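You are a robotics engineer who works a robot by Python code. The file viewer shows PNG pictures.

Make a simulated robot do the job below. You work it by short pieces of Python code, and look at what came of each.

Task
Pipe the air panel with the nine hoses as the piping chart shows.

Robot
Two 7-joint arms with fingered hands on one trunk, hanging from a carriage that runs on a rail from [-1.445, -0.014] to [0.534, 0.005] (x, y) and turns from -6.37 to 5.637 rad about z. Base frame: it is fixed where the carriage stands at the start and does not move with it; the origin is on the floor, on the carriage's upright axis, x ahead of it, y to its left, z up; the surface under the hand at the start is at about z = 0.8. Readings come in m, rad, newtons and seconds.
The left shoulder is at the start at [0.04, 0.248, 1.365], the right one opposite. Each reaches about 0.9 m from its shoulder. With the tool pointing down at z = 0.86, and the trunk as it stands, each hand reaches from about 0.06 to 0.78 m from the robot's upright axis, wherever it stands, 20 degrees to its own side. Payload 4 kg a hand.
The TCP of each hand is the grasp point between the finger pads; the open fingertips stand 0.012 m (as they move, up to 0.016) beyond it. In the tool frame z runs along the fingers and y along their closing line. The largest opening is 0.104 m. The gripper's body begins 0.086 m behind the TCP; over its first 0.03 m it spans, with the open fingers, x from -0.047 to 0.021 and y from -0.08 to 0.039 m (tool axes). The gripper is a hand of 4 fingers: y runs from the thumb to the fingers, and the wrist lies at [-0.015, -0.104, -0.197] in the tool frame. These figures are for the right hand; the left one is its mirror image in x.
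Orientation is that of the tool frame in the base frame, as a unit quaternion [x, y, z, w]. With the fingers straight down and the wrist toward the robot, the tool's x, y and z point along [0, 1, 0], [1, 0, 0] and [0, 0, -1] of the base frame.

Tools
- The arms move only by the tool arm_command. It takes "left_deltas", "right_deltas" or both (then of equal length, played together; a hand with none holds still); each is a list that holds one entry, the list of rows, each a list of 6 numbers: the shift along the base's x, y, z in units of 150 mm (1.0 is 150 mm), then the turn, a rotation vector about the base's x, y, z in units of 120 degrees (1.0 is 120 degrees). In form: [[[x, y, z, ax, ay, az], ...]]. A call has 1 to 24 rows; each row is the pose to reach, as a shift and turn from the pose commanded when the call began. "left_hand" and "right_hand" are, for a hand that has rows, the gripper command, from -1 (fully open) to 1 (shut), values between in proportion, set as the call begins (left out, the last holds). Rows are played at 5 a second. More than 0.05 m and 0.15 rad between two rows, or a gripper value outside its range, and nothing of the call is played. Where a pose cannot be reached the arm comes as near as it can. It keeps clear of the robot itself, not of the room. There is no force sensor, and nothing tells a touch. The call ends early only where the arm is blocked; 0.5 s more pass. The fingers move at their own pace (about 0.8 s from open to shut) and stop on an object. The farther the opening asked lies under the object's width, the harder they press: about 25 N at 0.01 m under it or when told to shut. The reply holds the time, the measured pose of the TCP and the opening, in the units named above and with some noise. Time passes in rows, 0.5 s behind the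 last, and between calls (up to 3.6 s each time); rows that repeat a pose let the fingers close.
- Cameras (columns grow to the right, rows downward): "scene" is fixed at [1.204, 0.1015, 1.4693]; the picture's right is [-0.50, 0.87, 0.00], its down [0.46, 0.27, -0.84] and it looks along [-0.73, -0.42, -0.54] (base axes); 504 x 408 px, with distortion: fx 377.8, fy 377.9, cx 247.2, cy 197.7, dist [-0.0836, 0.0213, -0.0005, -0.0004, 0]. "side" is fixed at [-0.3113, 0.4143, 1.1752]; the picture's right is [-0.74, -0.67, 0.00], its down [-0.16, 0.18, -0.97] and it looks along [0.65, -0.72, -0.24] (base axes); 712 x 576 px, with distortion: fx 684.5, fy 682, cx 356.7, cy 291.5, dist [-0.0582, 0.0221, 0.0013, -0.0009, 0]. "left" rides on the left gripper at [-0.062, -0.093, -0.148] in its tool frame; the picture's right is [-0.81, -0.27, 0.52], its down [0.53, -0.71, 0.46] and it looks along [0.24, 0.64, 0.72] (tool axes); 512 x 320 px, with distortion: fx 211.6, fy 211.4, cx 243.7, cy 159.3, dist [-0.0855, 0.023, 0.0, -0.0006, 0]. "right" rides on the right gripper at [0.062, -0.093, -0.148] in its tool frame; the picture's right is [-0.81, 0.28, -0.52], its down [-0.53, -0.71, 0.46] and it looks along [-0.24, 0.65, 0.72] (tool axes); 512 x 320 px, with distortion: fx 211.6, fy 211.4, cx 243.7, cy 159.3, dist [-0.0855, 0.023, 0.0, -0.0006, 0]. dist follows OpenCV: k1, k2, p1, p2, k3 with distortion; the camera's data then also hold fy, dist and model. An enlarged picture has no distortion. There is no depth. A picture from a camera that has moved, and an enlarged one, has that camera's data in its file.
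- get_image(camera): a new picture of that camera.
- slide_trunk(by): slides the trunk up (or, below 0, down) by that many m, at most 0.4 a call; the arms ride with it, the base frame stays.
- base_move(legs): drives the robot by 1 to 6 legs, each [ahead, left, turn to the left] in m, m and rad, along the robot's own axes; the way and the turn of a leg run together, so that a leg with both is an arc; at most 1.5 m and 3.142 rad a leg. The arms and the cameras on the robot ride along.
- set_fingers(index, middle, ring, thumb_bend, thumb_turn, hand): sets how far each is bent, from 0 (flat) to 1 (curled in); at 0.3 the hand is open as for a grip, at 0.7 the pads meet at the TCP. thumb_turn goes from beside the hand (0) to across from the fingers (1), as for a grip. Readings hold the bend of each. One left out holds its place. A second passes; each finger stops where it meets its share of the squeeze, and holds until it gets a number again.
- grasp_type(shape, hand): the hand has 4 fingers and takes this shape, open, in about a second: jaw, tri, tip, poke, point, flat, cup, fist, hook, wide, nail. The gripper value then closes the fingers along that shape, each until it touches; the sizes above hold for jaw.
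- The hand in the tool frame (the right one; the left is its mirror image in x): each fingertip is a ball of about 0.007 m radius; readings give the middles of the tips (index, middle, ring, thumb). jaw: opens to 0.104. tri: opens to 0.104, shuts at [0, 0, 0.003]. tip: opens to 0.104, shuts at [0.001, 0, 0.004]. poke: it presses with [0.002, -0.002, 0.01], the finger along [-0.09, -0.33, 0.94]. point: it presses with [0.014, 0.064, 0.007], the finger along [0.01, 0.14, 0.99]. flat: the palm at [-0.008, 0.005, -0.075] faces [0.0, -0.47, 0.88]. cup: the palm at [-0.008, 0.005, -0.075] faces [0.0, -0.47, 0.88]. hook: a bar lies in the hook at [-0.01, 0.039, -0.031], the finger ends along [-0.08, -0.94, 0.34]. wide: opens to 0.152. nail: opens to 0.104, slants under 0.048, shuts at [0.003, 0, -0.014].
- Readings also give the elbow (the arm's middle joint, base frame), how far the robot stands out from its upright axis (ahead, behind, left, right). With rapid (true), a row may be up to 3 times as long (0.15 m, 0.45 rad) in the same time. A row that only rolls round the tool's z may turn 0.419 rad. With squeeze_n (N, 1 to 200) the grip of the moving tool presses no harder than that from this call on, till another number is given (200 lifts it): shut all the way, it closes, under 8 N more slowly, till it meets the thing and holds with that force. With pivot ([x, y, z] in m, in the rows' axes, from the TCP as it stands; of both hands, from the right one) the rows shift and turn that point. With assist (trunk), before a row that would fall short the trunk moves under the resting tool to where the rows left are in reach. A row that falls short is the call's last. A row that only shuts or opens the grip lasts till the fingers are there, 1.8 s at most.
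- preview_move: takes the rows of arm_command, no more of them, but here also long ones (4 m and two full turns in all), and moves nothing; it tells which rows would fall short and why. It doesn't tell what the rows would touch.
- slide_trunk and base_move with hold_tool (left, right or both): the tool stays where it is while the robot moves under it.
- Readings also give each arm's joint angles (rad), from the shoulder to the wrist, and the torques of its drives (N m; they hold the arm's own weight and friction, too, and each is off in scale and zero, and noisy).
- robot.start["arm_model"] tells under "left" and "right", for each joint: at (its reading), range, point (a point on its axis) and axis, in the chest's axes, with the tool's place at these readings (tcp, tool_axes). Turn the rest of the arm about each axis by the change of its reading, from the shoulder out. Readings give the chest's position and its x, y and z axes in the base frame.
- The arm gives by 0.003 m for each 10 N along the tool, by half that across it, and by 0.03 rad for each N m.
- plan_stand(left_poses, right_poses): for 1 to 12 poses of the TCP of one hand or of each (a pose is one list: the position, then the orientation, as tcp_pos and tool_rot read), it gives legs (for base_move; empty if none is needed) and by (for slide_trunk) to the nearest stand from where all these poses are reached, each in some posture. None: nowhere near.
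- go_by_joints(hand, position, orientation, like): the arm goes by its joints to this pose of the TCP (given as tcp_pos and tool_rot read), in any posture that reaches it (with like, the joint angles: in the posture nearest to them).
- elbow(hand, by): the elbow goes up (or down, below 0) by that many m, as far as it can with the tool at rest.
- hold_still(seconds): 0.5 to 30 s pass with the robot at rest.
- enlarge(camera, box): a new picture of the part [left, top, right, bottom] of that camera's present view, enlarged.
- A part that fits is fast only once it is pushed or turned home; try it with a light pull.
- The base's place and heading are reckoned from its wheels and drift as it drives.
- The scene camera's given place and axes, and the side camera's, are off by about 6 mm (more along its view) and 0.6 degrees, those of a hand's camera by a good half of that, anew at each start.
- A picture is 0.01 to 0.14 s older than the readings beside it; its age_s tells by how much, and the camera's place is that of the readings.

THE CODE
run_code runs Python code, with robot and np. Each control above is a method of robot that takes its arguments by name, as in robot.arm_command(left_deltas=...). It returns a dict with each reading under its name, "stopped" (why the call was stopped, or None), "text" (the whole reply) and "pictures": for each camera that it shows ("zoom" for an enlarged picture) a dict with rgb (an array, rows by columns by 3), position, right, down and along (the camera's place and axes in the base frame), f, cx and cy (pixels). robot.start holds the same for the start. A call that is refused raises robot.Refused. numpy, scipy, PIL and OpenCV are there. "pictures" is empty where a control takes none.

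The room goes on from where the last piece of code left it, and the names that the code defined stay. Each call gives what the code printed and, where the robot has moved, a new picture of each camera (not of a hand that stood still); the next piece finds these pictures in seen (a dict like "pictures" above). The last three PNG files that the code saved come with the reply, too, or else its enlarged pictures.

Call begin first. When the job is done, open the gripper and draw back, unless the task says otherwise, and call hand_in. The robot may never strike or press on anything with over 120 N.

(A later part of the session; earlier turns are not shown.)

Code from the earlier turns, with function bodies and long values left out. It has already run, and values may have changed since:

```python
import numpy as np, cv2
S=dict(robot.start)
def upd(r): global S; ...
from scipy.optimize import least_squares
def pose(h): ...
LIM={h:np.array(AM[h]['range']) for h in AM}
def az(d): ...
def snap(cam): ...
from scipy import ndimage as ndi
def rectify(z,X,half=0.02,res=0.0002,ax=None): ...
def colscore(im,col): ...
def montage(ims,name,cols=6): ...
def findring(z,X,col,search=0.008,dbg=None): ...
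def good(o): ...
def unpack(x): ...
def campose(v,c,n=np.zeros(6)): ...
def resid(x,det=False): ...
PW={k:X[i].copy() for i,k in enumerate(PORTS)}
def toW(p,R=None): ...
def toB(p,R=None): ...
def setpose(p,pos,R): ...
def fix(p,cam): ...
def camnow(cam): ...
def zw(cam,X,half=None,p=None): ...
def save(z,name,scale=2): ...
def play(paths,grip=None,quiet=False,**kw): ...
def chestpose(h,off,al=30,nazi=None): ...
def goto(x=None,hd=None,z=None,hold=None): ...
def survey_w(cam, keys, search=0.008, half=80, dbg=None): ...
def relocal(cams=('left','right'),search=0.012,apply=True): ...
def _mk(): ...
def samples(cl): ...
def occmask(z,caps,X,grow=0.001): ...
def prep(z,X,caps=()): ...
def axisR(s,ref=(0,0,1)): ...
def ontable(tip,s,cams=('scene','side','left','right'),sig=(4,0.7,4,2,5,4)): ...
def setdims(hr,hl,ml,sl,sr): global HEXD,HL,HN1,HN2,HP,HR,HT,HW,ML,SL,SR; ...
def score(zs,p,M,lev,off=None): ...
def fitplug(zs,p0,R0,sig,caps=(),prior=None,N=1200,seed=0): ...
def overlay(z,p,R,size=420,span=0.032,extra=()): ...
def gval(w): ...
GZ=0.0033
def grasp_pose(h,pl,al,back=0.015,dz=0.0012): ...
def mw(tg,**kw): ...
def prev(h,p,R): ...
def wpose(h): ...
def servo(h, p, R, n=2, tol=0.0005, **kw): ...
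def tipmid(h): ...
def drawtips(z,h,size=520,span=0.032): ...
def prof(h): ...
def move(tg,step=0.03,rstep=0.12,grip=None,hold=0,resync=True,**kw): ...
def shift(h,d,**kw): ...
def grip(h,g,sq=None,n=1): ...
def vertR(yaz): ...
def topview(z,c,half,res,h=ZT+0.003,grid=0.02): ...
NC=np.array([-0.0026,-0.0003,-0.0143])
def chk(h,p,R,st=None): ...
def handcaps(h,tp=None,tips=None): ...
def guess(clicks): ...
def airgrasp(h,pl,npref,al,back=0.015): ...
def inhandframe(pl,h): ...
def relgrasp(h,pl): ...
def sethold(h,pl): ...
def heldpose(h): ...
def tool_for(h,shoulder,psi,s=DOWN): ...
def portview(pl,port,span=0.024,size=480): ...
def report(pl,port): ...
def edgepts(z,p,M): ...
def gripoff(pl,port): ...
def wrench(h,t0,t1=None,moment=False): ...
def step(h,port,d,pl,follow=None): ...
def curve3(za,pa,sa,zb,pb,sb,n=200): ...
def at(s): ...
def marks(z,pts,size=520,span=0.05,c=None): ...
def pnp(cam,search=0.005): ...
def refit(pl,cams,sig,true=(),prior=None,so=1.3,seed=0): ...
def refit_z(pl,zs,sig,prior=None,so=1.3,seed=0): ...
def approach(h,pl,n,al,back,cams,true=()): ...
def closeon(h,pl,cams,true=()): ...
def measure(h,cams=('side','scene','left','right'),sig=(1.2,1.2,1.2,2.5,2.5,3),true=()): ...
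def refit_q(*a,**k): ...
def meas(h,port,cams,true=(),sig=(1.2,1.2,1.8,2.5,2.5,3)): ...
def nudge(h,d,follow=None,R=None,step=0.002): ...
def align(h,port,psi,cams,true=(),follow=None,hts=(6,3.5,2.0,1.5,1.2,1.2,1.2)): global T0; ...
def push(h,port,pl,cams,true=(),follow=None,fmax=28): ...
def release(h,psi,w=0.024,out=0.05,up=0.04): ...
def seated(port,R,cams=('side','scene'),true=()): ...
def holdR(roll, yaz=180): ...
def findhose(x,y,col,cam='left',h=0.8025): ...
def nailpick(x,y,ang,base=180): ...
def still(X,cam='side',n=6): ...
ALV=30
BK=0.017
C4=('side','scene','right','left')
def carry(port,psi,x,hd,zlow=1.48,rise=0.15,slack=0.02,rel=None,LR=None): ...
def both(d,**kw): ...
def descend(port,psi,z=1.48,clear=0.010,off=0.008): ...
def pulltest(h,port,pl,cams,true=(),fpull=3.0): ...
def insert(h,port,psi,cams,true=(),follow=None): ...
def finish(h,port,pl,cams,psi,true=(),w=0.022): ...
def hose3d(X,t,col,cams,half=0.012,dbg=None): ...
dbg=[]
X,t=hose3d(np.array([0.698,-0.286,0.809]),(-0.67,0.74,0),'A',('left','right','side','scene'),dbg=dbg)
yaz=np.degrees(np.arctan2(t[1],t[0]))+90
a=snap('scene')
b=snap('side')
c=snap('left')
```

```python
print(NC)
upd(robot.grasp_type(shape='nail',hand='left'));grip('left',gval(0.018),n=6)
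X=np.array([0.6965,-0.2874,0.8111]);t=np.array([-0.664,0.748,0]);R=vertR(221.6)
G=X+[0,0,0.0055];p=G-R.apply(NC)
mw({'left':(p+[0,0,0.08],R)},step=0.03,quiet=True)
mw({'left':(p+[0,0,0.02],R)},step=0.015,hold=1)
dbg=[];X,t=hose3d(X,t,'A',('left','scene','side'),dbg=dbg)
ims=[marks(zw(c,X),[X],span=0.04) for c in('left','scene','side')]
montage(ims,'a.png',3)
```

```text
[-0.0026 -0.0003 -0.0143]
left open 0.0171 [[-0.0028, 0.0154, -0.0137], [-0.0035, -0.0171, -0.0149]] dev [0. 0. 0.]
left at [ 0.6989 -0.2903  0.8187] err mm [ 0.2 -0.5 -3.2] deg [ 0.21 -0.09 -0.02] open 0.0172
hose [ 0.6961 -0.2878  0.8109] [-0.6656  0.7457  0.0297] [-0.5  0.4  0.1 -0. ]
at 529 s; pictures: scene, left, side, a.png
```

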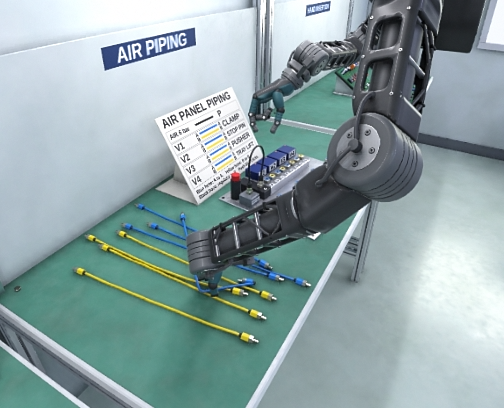

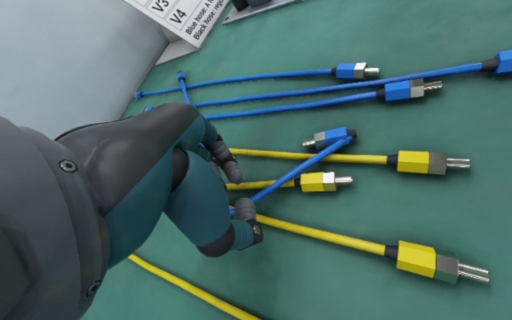

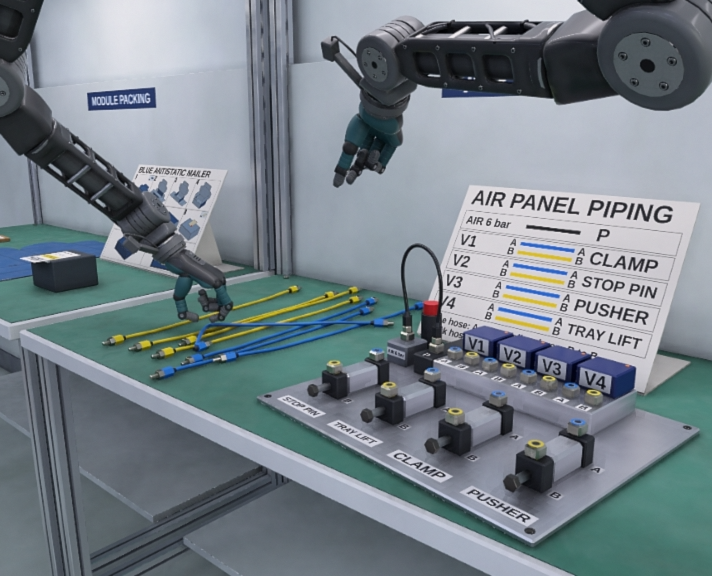

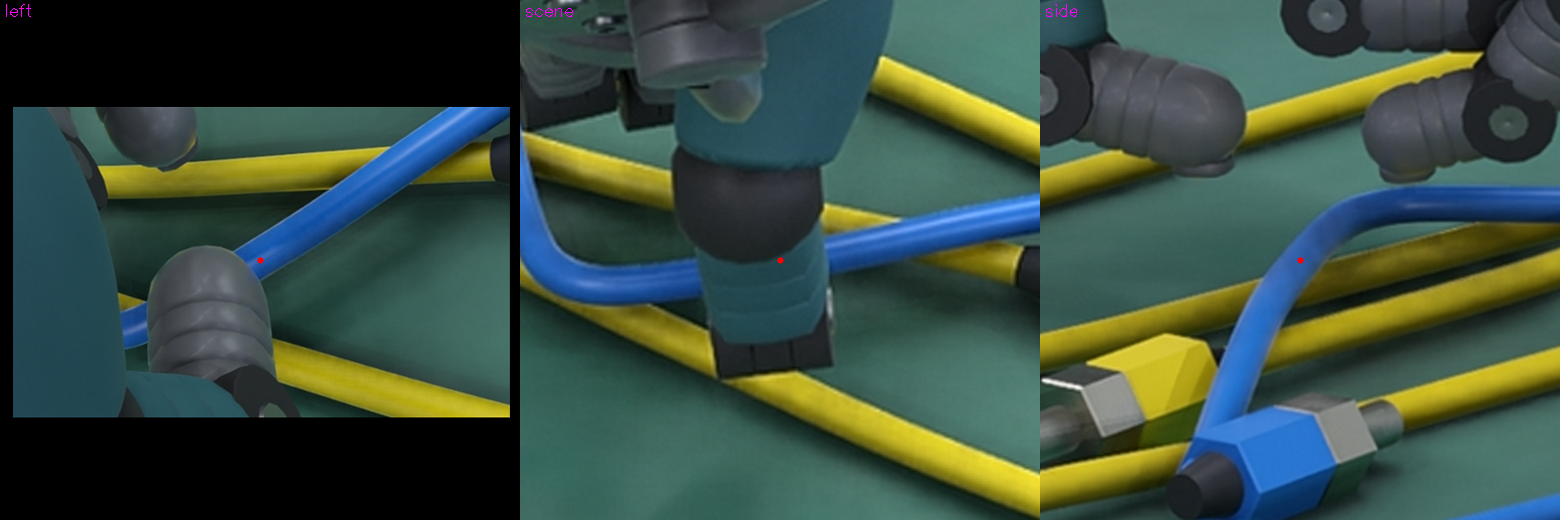

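```python
G=X+[0,0,0.0048];p=G-R.apply(NC);print(p)
mw({'left':(p+[0,0,0.004],R)},step=0.005,hold=1)
e=(p-pose('left')[0])*1e3;print(nudge('left',e),pose('left')[0])
i1=marks(zw('side',X),[X],span=0.03)
grip('left',1.0,5,n=6)
i2=marks(zw('side',X),[X],span=0.03);i3=marks(zw('left',X),[X],span=0.03)
montage([i1,i2,i3],'a.png',3)
```

```text
[ 0.6976 -0.2899  0.8014]
left at [ 0.6987 -0.2904  0.8068] err mm [ 0.5 -0.2  1.8] deg [ 0.27 -0.25 -0.02] open 0.0172
(True, array([-1.2,  0.7, -5.7])) [ 0.6975 -0.2897  0.8011]
left open 0.0 [[-0.004, 0.0041, -0.0127], [-0.0033, -0.0131, -0.0146]] dev [-0.2 -0.2  0.2]
at 533 s; pictures: scene, left, side, a.png
```

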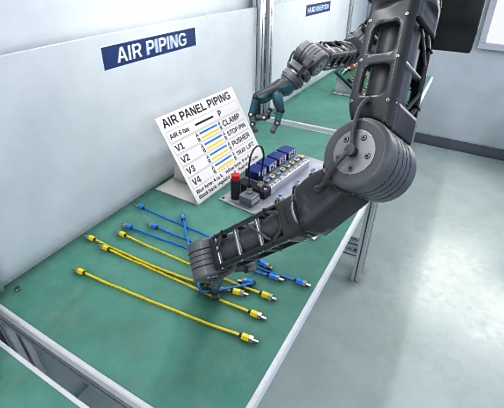

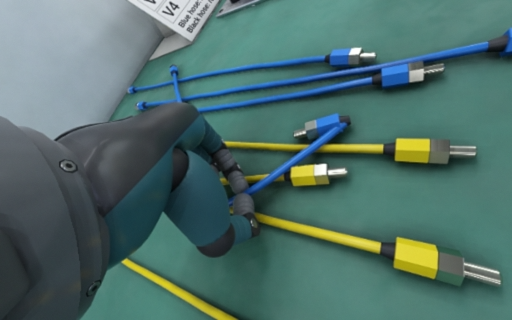

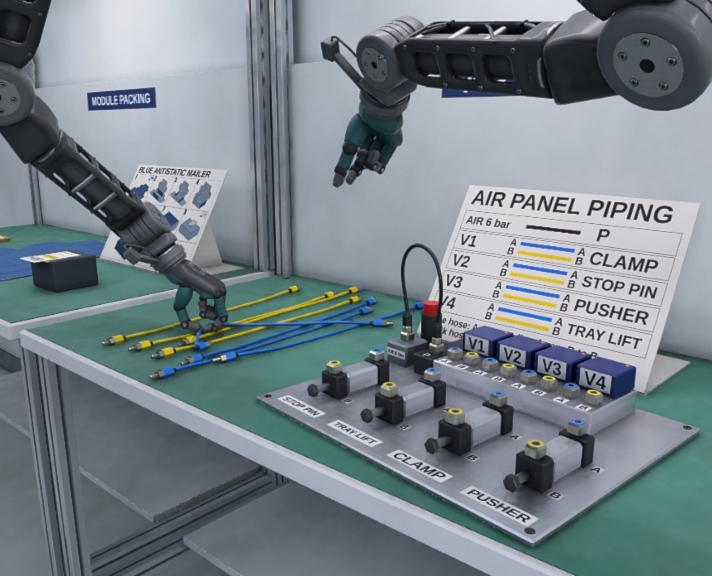

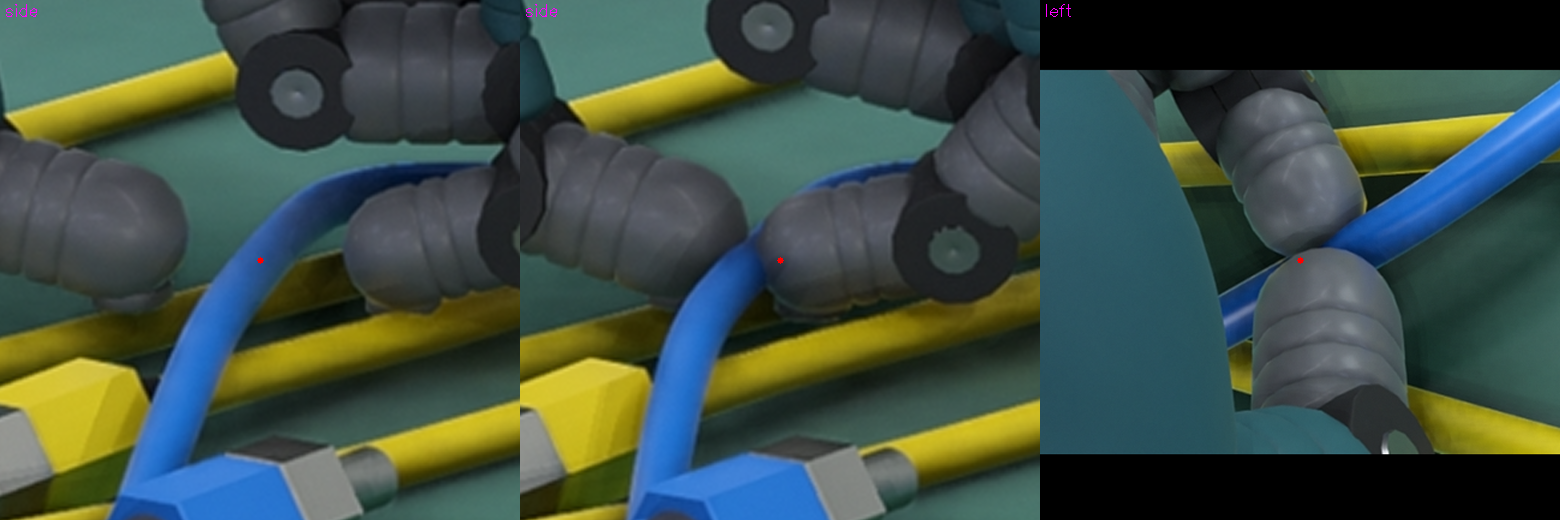

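```python
shift('left',[0,0,0.06],step=0.008,hold=1);print(S['left_fingertips'])
p,R=wpose('left');c=p+R.apply(NC)
montage([marks(zw(k,c),[c],span=0.035) for k in('side','left','scene')],'a.png',3)
```

```text
left at [ 0.6963 -0.2917  0.86  ] err mm [-1.  -1.8 -1.3] deg [-0.43  0.44  0.1 ] open 0.0
[[-0.0036, 0.0043, -0.0143], [0.0081, -0.0029, -0.0574], [0.0249, -0.0051, -0.0642], [-0.0033, -0.012, -0.0154]]
at 535 s; pictures: scene, left, side, a.png
```

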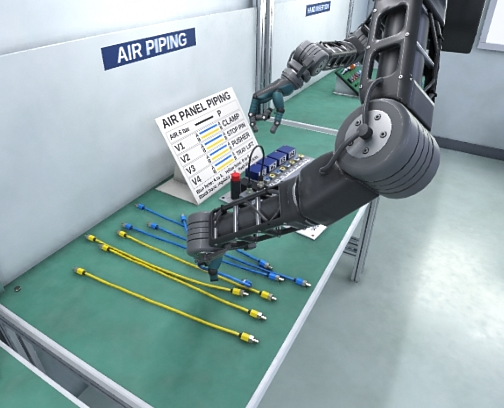

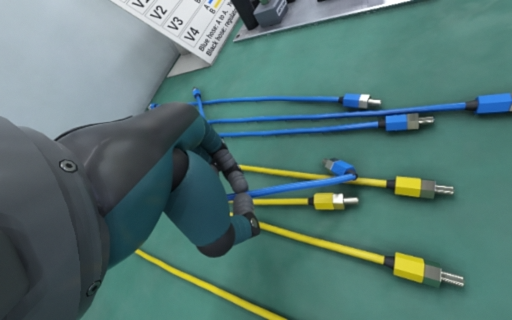

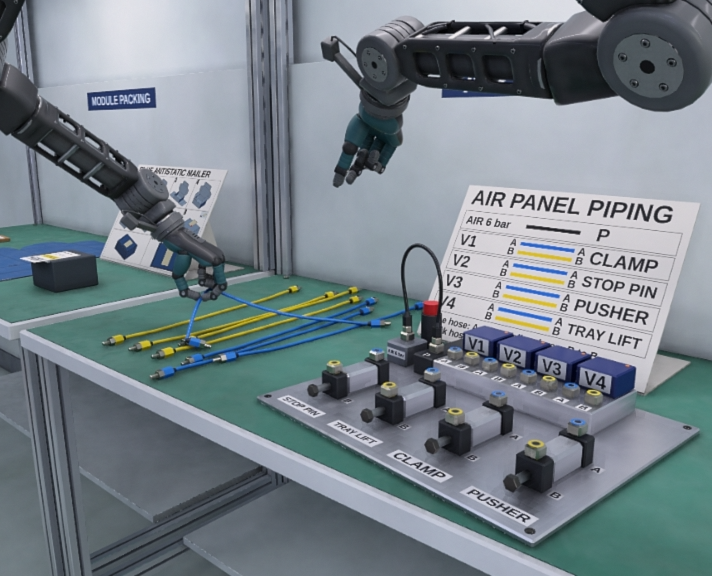

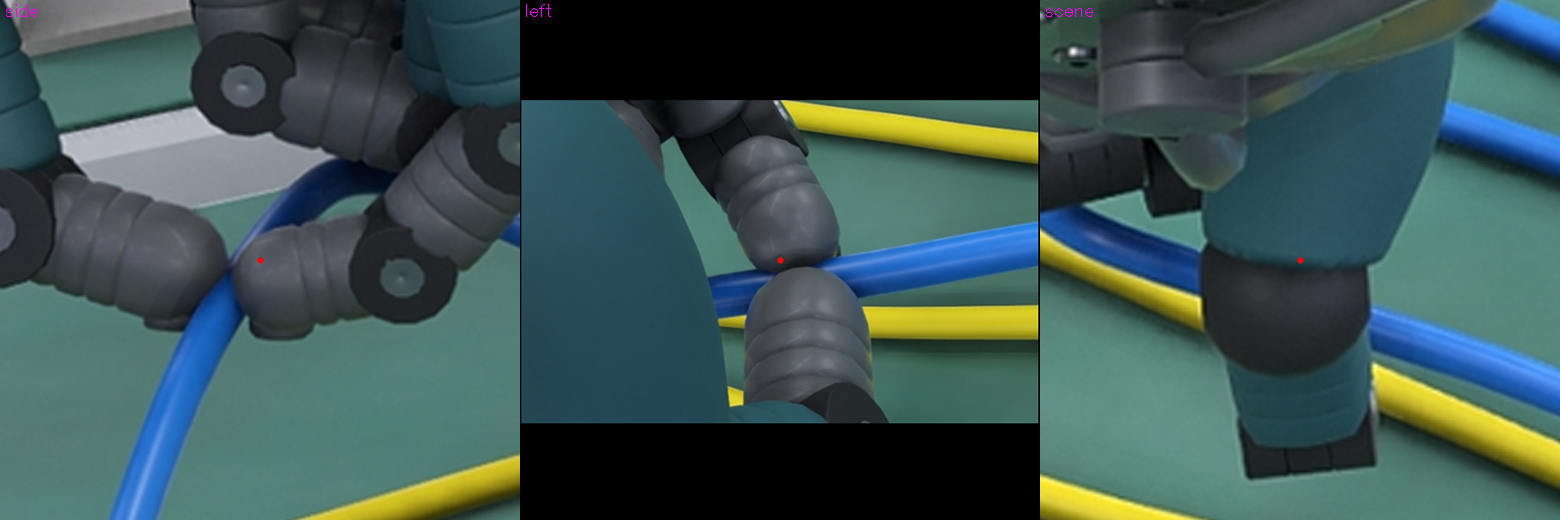

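```python
print(LIM['left'].round(2).tolist())
way=[((0.65,-0.34,0.96),vertR(215)),((0.57,-0.40,1.09),holdR(8,205)),((0.53,-0.40,1.20),holdR(15,195)),((0.50,-0.28,1.24),holdR(15))]
for p,R in way: chk('left',p,R)
for p,R in way[:2]:
    ok=mw({'left':(np.array(p),R)},step=0.010,rstep=0.04)
    print(S['left_fingertips'][0],S['left_fingertips'][3])
    if not ok: break
```

```text
[[-1.15, 2.97], [-0.4, 2.57], [-2.57, 2.57], [0.03, 2.51], [-2.86, 2.86], [-2.01, 2.01], [-3.0, 3.0]]
left [-0.19  1.05 -0.4   1.71  1.54 -0.7  -1.09] err 0.0 margin 0.8 elbow [0.8  0.01 1.33]
left [ 0.02  1.   -0.34  1.9   1.56 -0.97 -0.98] err 0.0 margin 0.61 elbow [ 0.8  -0.02  1.32]
left [ 0.14  1.01 -0.26  2.02  1.75 -1.16 -0.98] err 0.0 margin 0.49 elbow [ 0.8  -0.05  1.33]
left [-0.48  1.63  0.14  2.35  2.29 -0.82 -1.32] err 0.0 margin 0.17 elbow [ 0.86 -0.03  1.51]
left at [ 0.6518 -0.337   0.9601] err mm [1.1 3.3 0.5] deg [ 0.1  -0.31  0.33] open 0.0
[-0.0036, 0.0043, -0.0143] [-0.0033, -0.012, -0.0154]
left at [ 0.5704 -0.4019  1.0895] err mm [-0.3 -1.6 -0.1] deg [-0.06 -0.04 -0.28] open 0.0
[-0.0036, 0.0043, -0.0143] [-0.0033, -0.012, -0.0154]
at 542 s; pictures: scene, left, side
```

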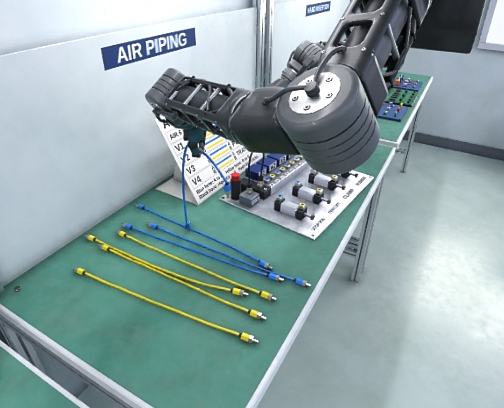

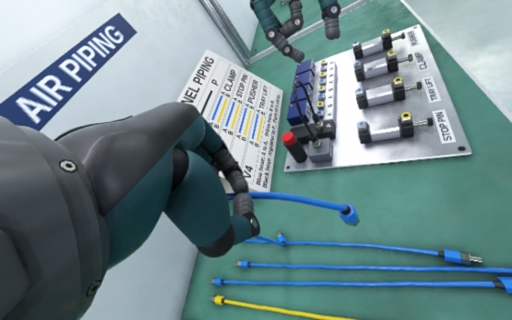

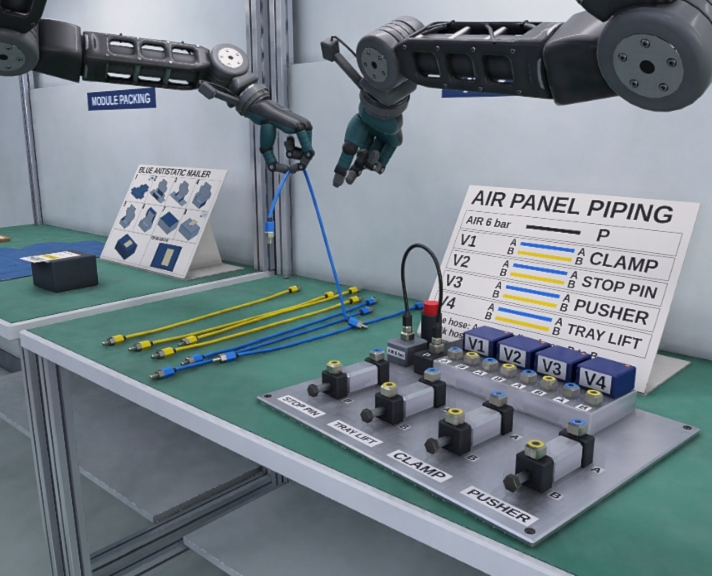

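```python
i1=marks(zw('side',np.array([0.5,-0.53,0.815])),[np.array([0.5,-0.53,0.815])],span=0.06)
shift('right',[-0.08,0,0],step=0.03,quiet=True)
for p,R in way[2:]:
    ok=mw({'left':(np.array(p),R)},step=0.008,rstep=0.04)
    print(S['left_fingertips'][0],S['left_fingertips'][3])
    if not ok: break
upd(robot.hold_still(seconds=10))
save(i1,'a.png',1)
```

```text
left at [ 0.5312 -0.4003  1.2016] err mm [0.5 0.  2. ] deg [-0.09 -0.25  0.26] open 0.0
[-0.0036, 0.0043, -0.0143] [-0.0033, -0.012, -0.0154]
left at [ 0.5003 -0.2794  1.2377] err mm [-0.4  0.9 -1.9] deg [ 0.36  0.03 -0.38] open 0.0
[-0.0036, 0.0043, -0.0143] [-0.0033, -0.012, -0.0154]
at 562 s; pictures: scene, right, left, side, a.png
```

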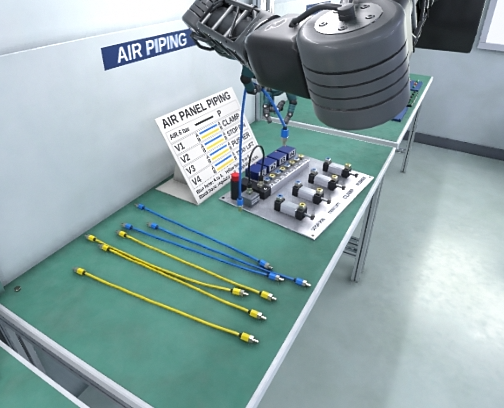

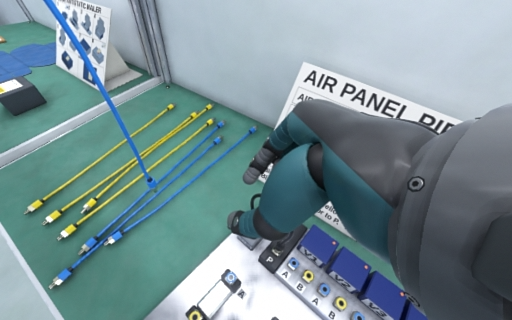

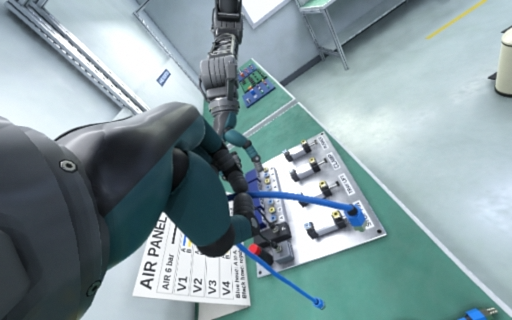

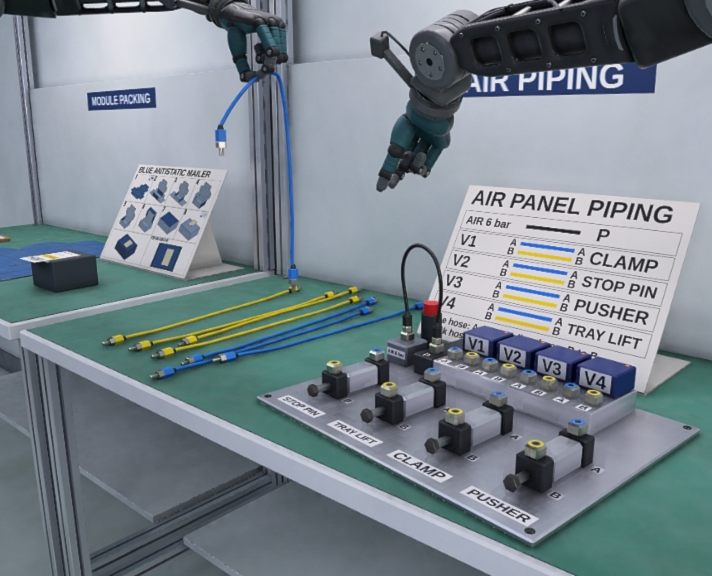

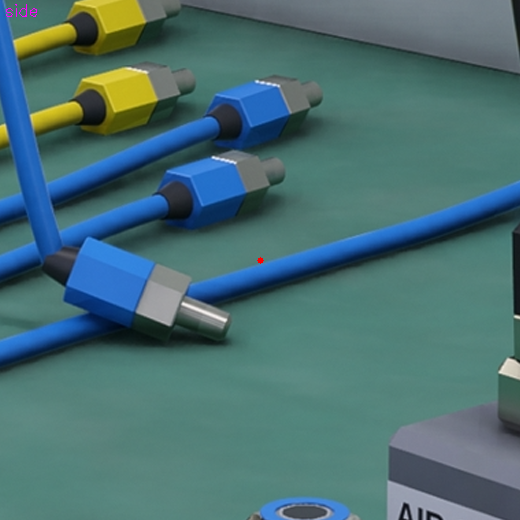

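```python
g=guess({'side':((292,267),(293,292)),'scene':((241,195),(240,212)),'right':((148,178),(153,193))})
still(g[0])
pl=refit(g,C4,(3,3,3,5,5,25))
montage(pl[2],'a.png',4)
gp=airgrasp('right',pl,az(205),ALV,BK);print(gp[0],gp[2],ALV,BK,GZ)
chk('right',gp[0],gp[1])
```

```text
guess [ 0.5029 -0.3318  0.9054] [ 0.0819  0.0042 -0.9966] 0.04734823956367266 [0.0048 0.0036 0.002  0.0016 0.001  0.0021]
motion px 21264
motion px 8826
motion px 0
plug [ 0.4988 -0.3342  0.9195] axis [ 0.0011 -0.0035 -1.    ] [('side', 25.3, [-0.1, 0.0]), ('scene', 26.9, [-0.1, 0.0]), ('right', 24.8, [0.5, -0.5]), ('left', 21.2, [-0.1, -2.6])]
[ 0.4977 -0.3354  0.9394] [-0.6167 -0.7872  0.0021] 30 0.017 0.0033
right [ 0.5   0.11 -1.29  1.23  0.93 -0.56  0.2 ] err 0.0 margin 0.51 elbow [ 0.04 -0.22  1.22]
at 578 s; pictures: scene, side, a.png
```

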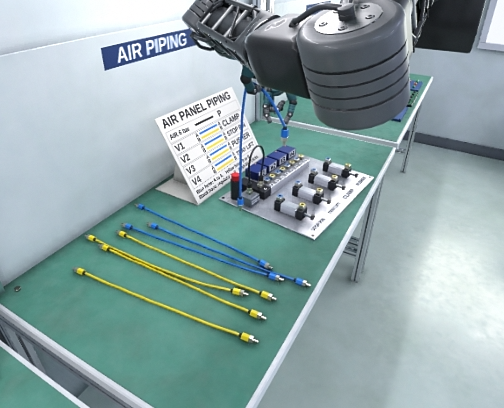

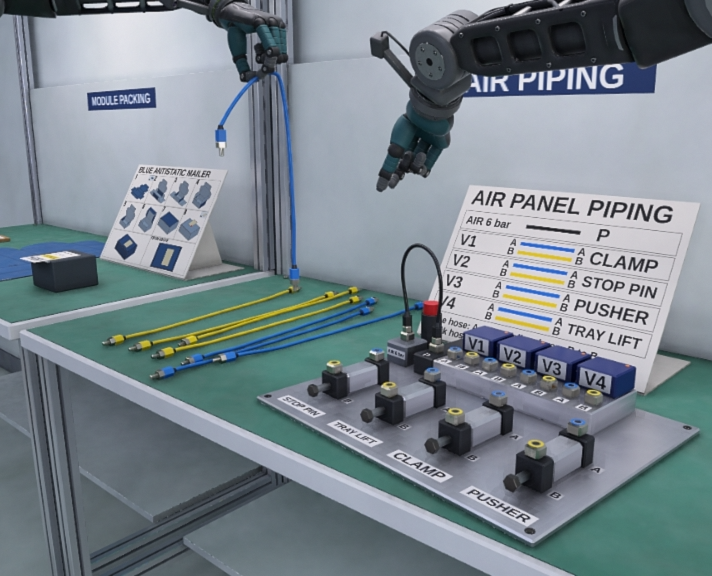

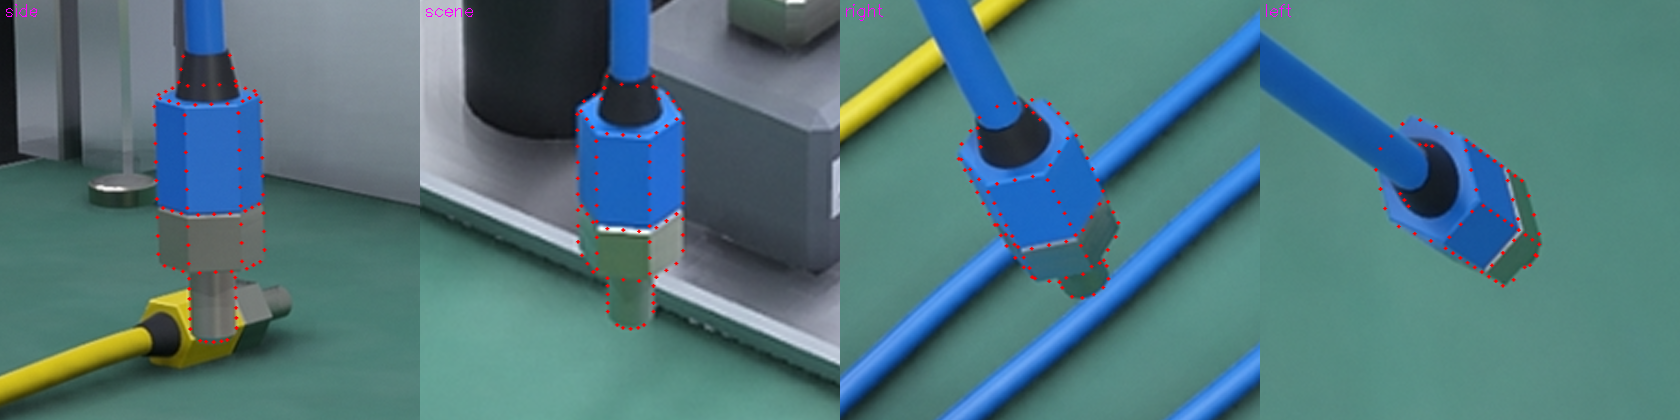

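```python
c=(PW['P']+PW['AIR'])/2+[0,0,0.07]
ims=[marks(zw(k,c,half=hf),[c],span=0.09,size=640) for k,hf in(('side',110),('scene',60),('right',110))]
montage(ims,'a.png',3)
gp=airgrasp('right',pl,az(180),ALV,BK);print(gp[0],gp[2]);chk('right',gp[0],gp[1])
```

```text
[ 0.4971 -0.3339  0.9394] [-0.9901  0.1405 -0.0016]
right [ 0.08 -0.03 -1.15  1.37 -0.63 -0.92  1.83] err 0.0 margin 0.37 elbow [ 0.08 -0.09  1.18]
at 578 s; pictures: a.png
```

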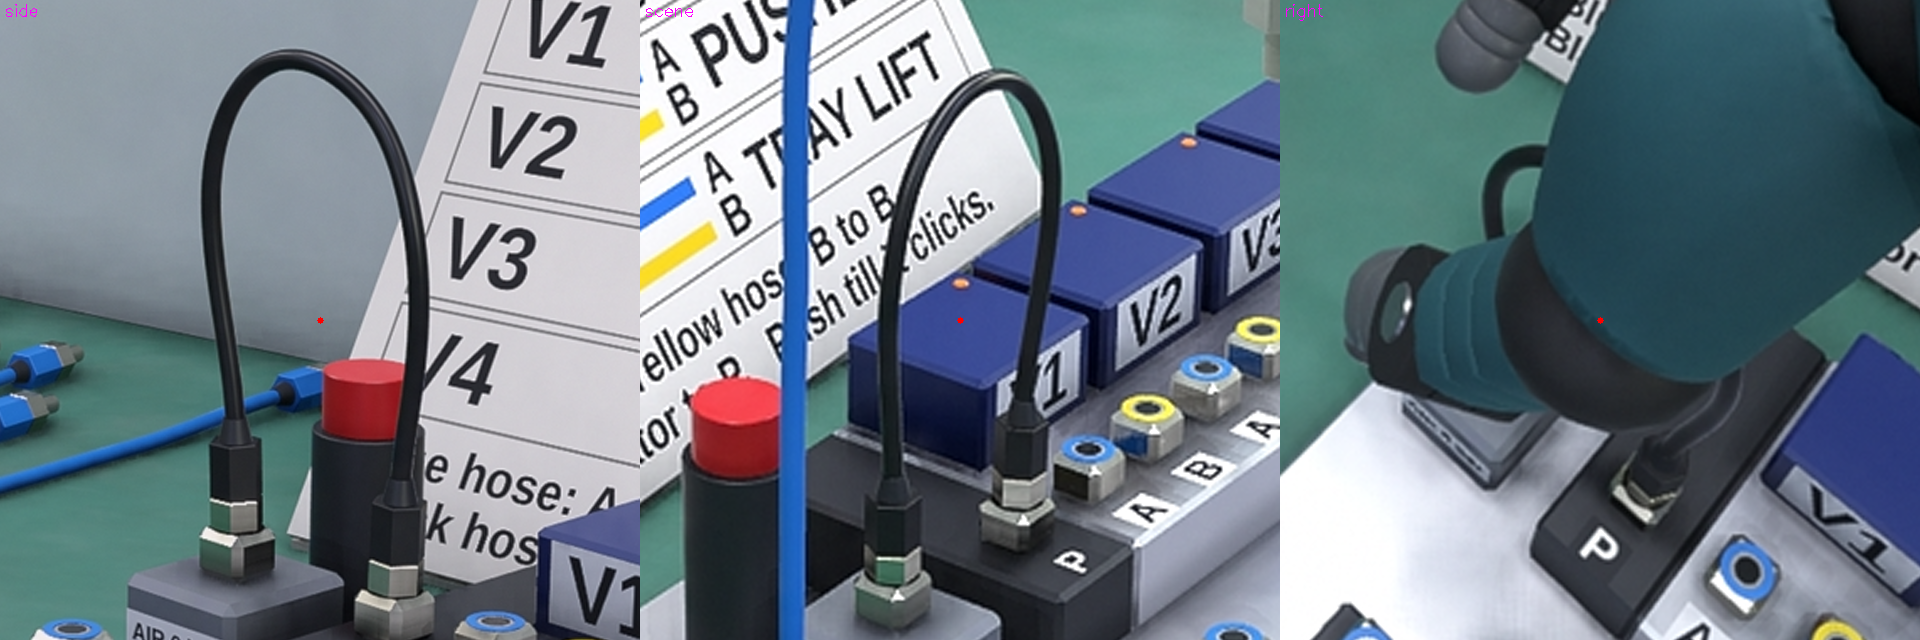

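```python
def lineup(h,pl,n,al,back,cams,true=(),tol=0.0008):
    gp=airgrasp(h,inhandframe(pl,h),n,al,back)
    mw({h:(gp[0]+gp[2]*0.012,gp[1])},hold=1,step=0.01,quiet=True)
    pl,txt=refit_q(pl,cams,(1.2,1.2,1.2,2,2,4),true);print(txt);gp=airgrasp(h,inhandframe(pl,h),gp[2],al,back)
    mw({h:(gp[0],gp[1])},hold=1,step=0.005,quiet=True)
    for i in range(5):
        pl,txt=refit_q(pl,cams,(1,1,1,2,2,3),true);print(txt[txt.find('[(')-1:]);d,n=relgrasp(h,pl);s=pl[1].as_matrix()[:,2]
        e=-(d+s*back)+n*0.0002;y=np.cross(s,n)
        if abs(e@n)<tol and abs(e@y)<0.0018 and abs(e@s)<0.002: return pl,True
        shift(h,e*0.85,hold=1,quiet=True)
    return pl,False
def pinch(h,pl,cams,true=()):
    grip(h,1.0,4,n=8)
    if not 0.005<S[h+'_opening']<0.018: print('!! MISSED');return pl,False
    grip(h,1.0,10,n=2);grip(h,1.0,22,n=3)
    if not 0.004<S[h+'_opening']<0.018: print('!! LOST');return pl,False
    pl=refit(pl,cams,(1.5,1.5,1.5,3,3,5),true);relgrasp(h,pl);sethold(h,pl);return pl,True
pre=gp[0]+gp[2]*0.035
mw({'right':(pre+[-0.02,0,0.08],gp[1])},step=0.03,grip={'right':gval(0.024)},quiet=True)
mw({'right':(pre,gp[1])},step=0.02,hold=1)
pl=refit(pl,C4,(1.5,1.5,1.5,2,2,6))
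pl,ok=lineup('right',pl,gp[2],ALV,BK,C4);print(ok)
montage(pl[2],'a.png',4)
```

```text
right at [ 0.4617 -0.33    0.9392] err mm [-1.4 -0.7  0.3] deg [-0.22 -0.24  0.25] open 0.0226
plug [ 0.4993 -0.3344  0.9197] axis [ 0.0129 -0.0136 -0.9998] [('side', 10.5, [-0.0, 0.0]), ('scene', 25.4, [-0.1, -0.0]), ('right', 18.6, [-0.4, 0.3]), ('left', 23.8, [0.1, -3.0])]
plug [ 0.4993 -0.3341  0.9199] axis [ 0.011  -0.0077 -0.9999] [('side', 13.5, [-0.1, 0.0]), ('scene', 23.5, [-0.1, -0.0]), ('right', 19.0, [-0.3, 1.0]), ('left', 24.0, [0.1, -2.7])]
 [('side', 25.0, [-0.0, 0.0]), ('scene', 27.4, [-0.0, -0.0]), ('right', 13.7, [-0.8, -0.8]), ('left', 17.9, [-0.0, -2.8])]
pinch centre rel. shoulder: back 20.0 n 2.3 y -2.1 | alpha 31.2 skew -0.2 roll -2.8
 [('side', 22.9, [-0.1, -0.0]), ('scene', 24.0, [-0.1, -0.0]), ('right', 9.1, [0.3, 1.4]), ('left', 19.7, [-0.2, -2.6])]
pinch centre rel. shoulder: back 18.4 n -0.5 y 2.0 | alpha 30.1 skew 0.7 roll -1.0
 [('side', 25.0, [-0.1, 0.0]), ('scene', 23.8, [-0.0, 0.0]), ('right', 11.7, [-0.2, -0.4]), ('left', 20.3, [0.1, -2.7])]
pinch centre rel. shoulder: back 14.3 n -0.4 y -0.7 | alpha 29.5 skew 1.0 roll -2.1
 [('side', 24.9, [-0.1, -0.0]), ('scene', 26.2, [-0.1, -0.0]), ('right', 10.7, [0.6, 1.0]), ('left', 21.3, [-0.1, -2.6])]
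pinch centre rel. shoulder: back 18.0 n -0.9 y -0.8 | alpha 29.8 skew 0.7 roll -1.2
 [('side', 22.9, [-0.1, -0.0]), ('scene', 25.3, [-0.1, 0.0]), ('right', 11.3, [0.6, 0.2]), ('left', 21.5, [-0.1, -2.7])]
pinch centre rel. shoulder: back 17.2 n 0.3 y -0.7 | alpha 29.9 skew 1.1 roll -1.5
True
at 587 s; pictures: scene, right, side, a.png
```

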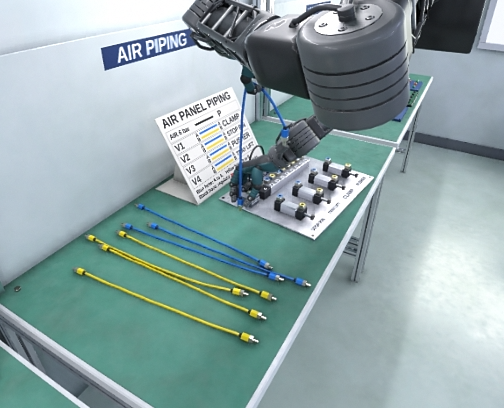

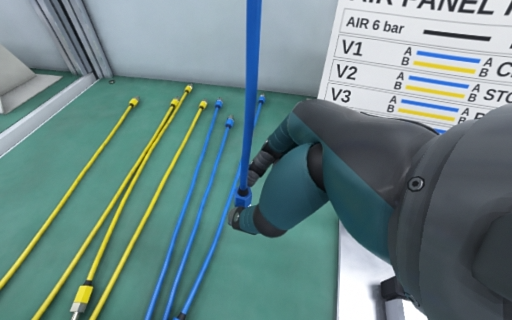

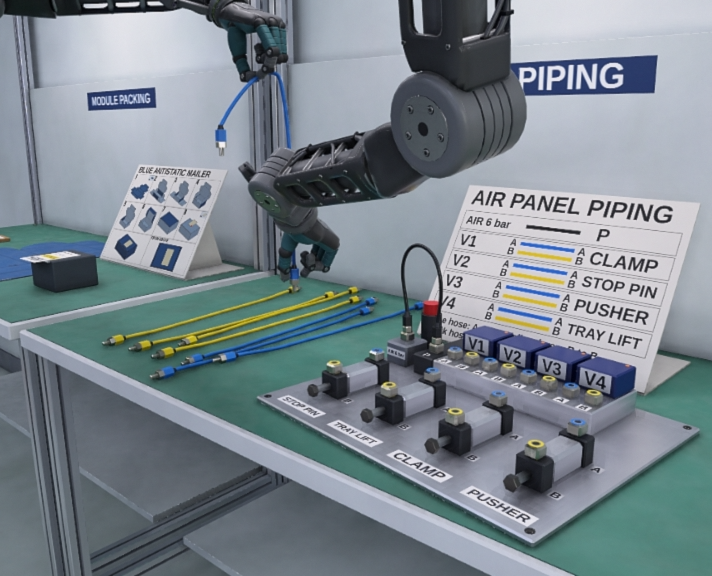

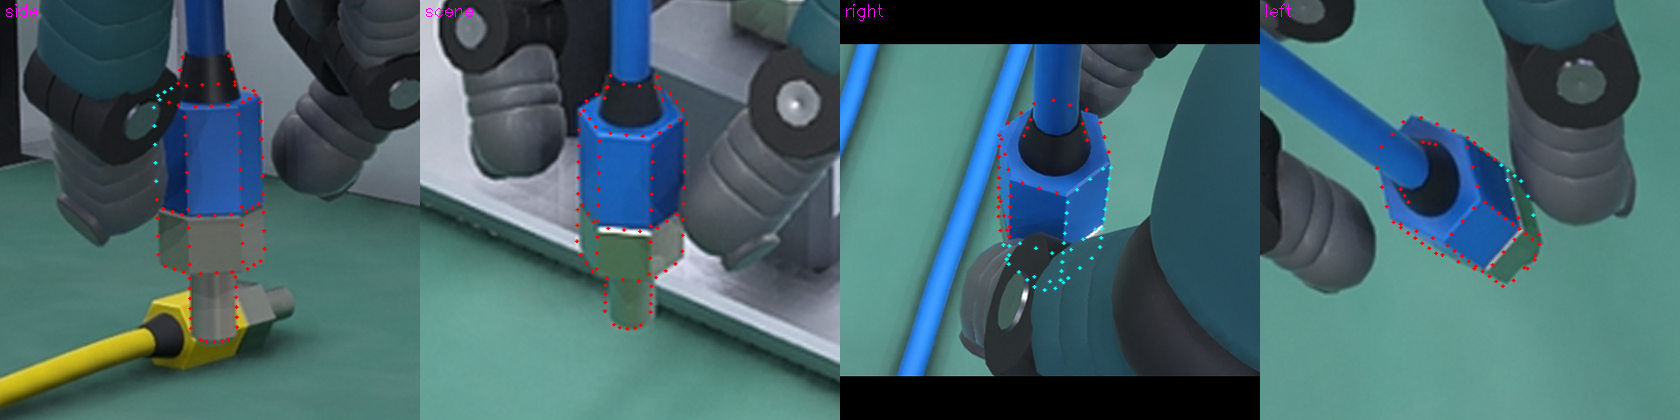

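```python
pl,ok=pinch('right',pl,C4);print(ok)
i1=list(pl[2])
if ok:
    shift('left',[0,0.0,-0.05],step=0.01,hold=2)
    c=pl[0]+[0,0,0.07]
    montage(i1+[marks(zw(k,c,half=hf),[c],span=0.09,size=420) for k,hf in(('side',110),('scene',60),('right',200),('left',100))],'a.png',4)
```

```text
right open 0.0092 [[0.0014, 0.0109, 0.0031], [0.0009, -0.0147, 0.0027]] dev [0. 0. 0.]
right open 0.0078 [[0.0013, 0.0095, 0.0046], [0.0002, -0.0125, 0.0035]] dev [0. 0. 0.]
right open 0.0063 [[0.0008, 0.0086, 0.004], [0.0002, -0.0125, 0.0035]] dev [0. 0. 0.]
plug [ 0.4993 -0.3344  0.9199] axis [-0.012   0.0024 -0.9999] [('side', 16.9, [-0.0, -0.0]), ('scene', 16.3, [-0.1, 0.0]), ('right', 4.3, [0.5, 0.6]), ('left', 10.7, [0.1, -2.7])]
pinch centre rel. shoulder: back 16.5 n -0.3 y -2.0 | alpha 31.5 skew -0.2 roll 4.2
True
left at [ 0.4985 -0.2813  1.1885] err mm [-1.8 -1.6  0.7] deg [0.   0.16 0.  ] open 0.0
at 593 s; pictures: scene, right, left, side, a.png
```

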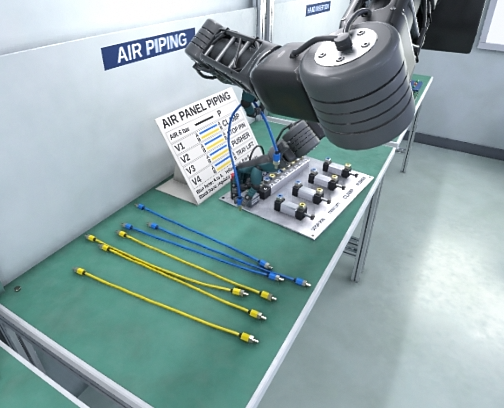

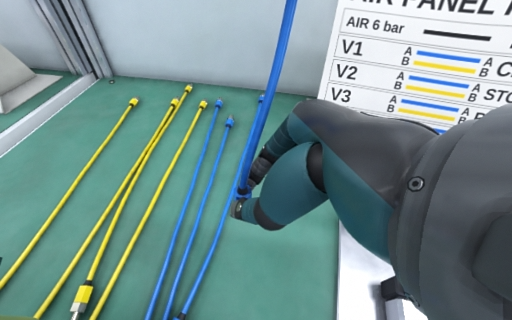

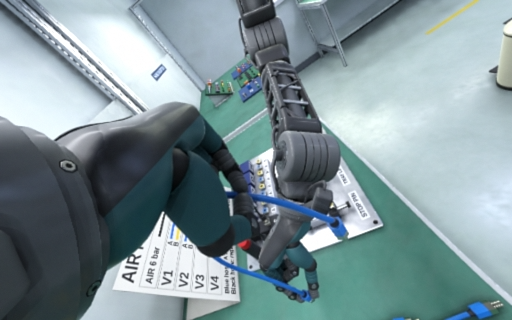

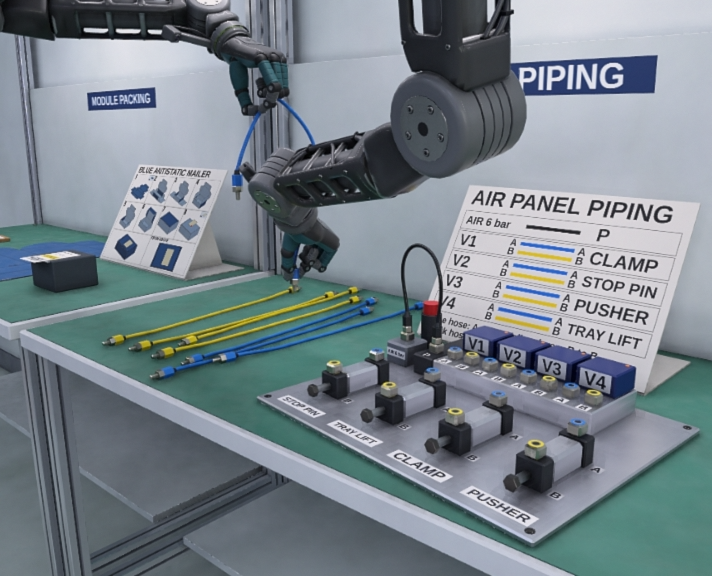

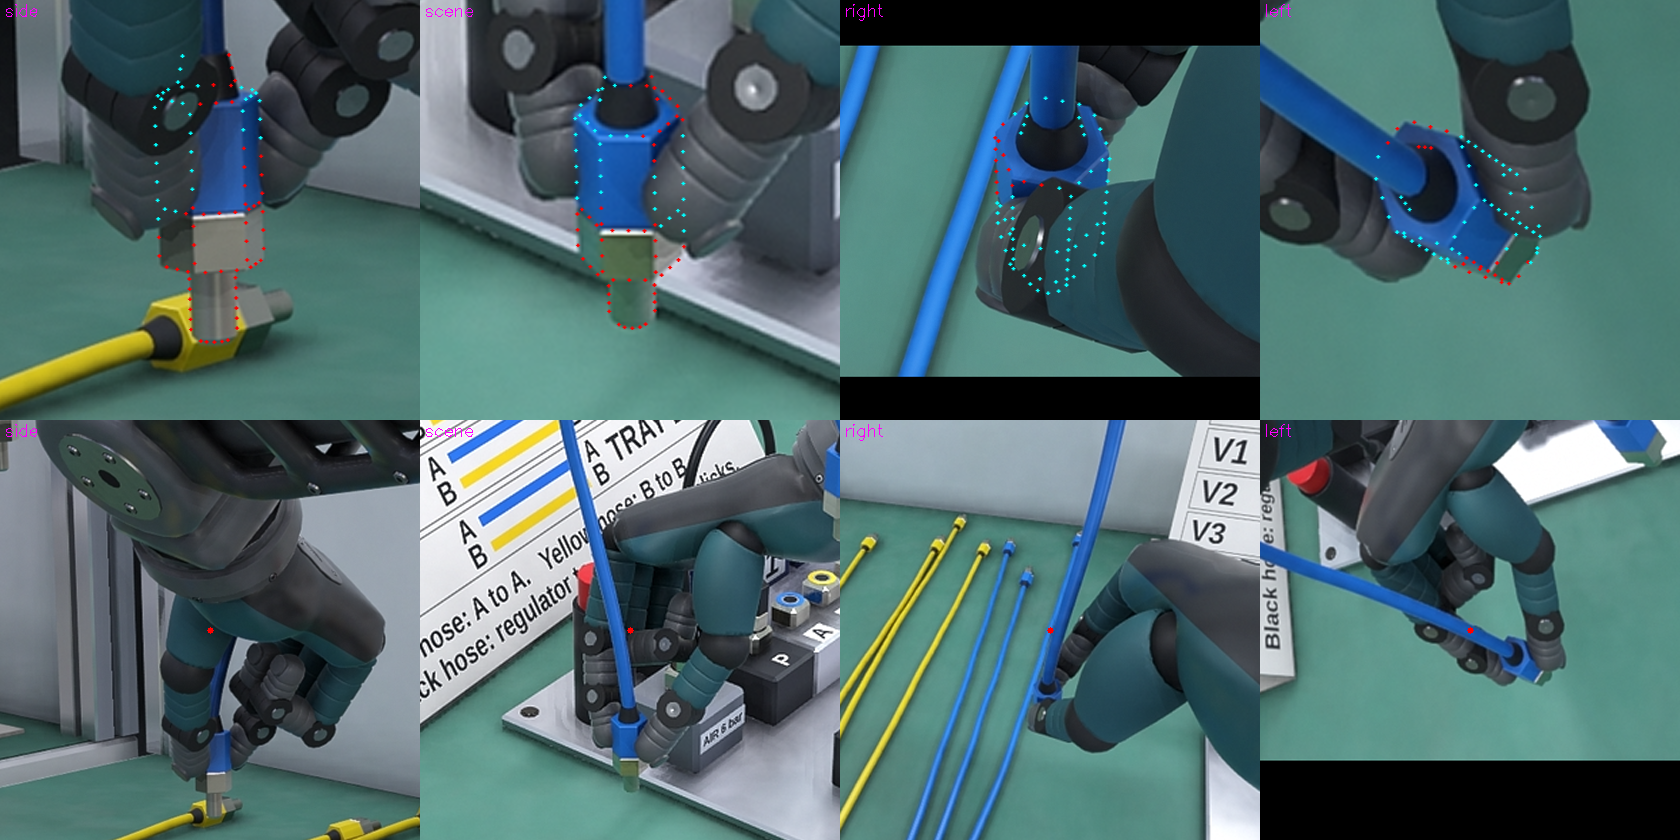

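```python
shift('left',[0,0,0.03],step=0.01,quiet=True)
REL=np.array([0.003,0.055,0.278])
carry('1A',210,0.10,-85,rise=0.13,slack=0.0)
print(S['left_fingertips'][0],S['left_fingertips'][3],S['right_opening'],S['left_joint angles'],S['right_joint angles'])
```

```text
stand [  0.28   -85.0779   1.6296] [0.2818, 0.0038, -1.487]
stand [  0.1025 -84.9975   1.6288] [0.097, 0.0, -1.484]
right at [ 0.2196 -0.3959  1.0692] err mm [-0.1  2.   0.8] deg [ 0.04 -0.19 -0.15] open 0.0065
left at [ 0.2229 -0.3421  1.3456] err mm [ 0.2  0.8 -0.8] deg [0. 0. 0.] open 0.0
[-0.0036, 0.0043, -0.0143] [-0.0033, -0.012, -0.0154] 0.0065 [0.328, 0.846, -0.545, 2.199, 1.599, -1.227, -0.826] [0.744, 0.422, -1.662, 1.463, 0.321, -0.346, 1.395]
at 603 s; pictures: scene, right, left, side
```

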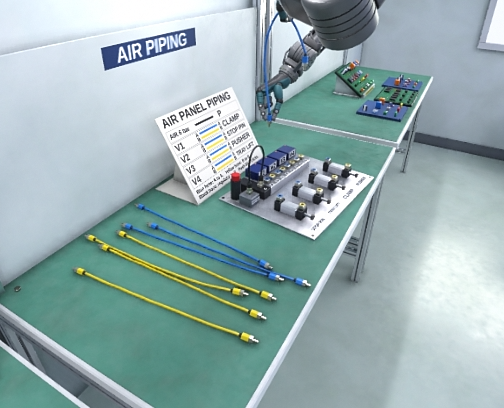

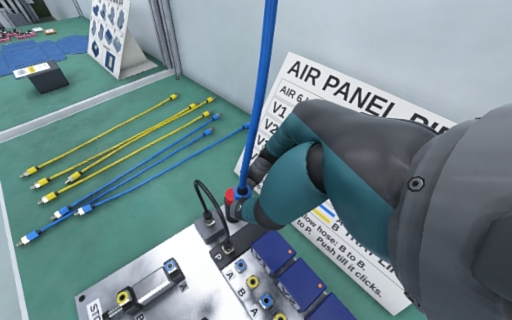

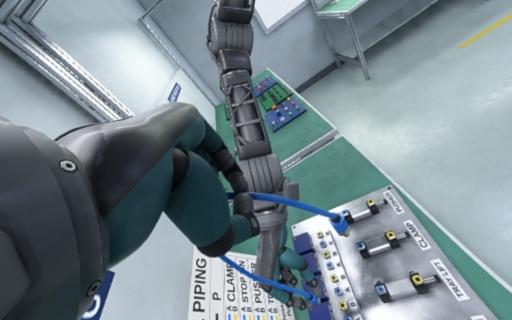

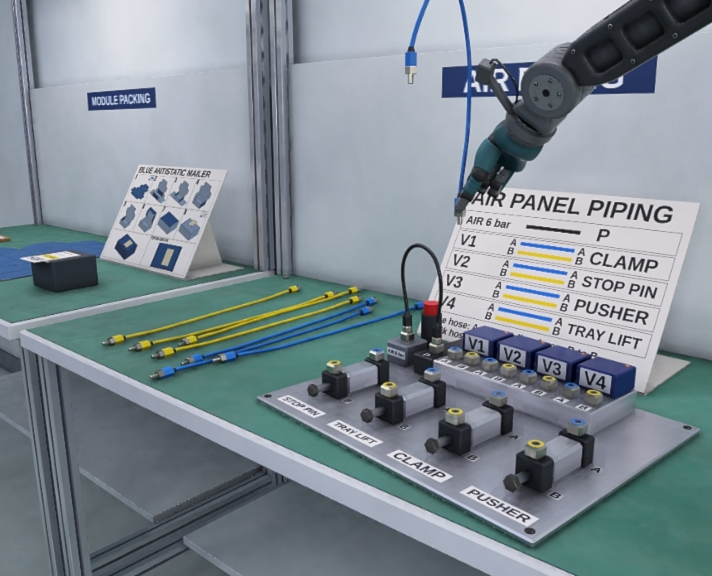

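```python
descend('1A',210)
pl=measure('right',sig=(2,2,2,3,3,4));report(pl,'1A')
montage(portview(pl,'1A',size=420),'a.png',4)
```

```text
stand [  0.1026 -84.9975   1.481 ] [0.0973, 0.0025, -1.483]
right at [ 0.2194 -0.3979  0.8939] err mm [-0.3 -0.  -0.1] deg [-0.01 -0.09 -0.03] open 0.0065
left at [ 0.2219 -0.3444  1.1725] err mm [-0.2 -0.8  1. ] deg [0. 0. 0.] open 0.0
plug [ 0.2204 -0.3972  0.876 ] axis [ 0.0013  0.0086 -1.    ] [('side', 13.0, [-0.1, -0.0]), ('scene', 17.5, [-0.1, 0.1]), ('left', 7.3, [-1.3, -1.6]), ('right', 5.7, [-0.0, -0.4])]
== tip-port mm x -1.26 y -0.49 z 10.79 | tilt x 0.1 y 0.5 deg | shoulder gap 22.79
at 608 s; pictures: scene, right, left, side, a.png
```

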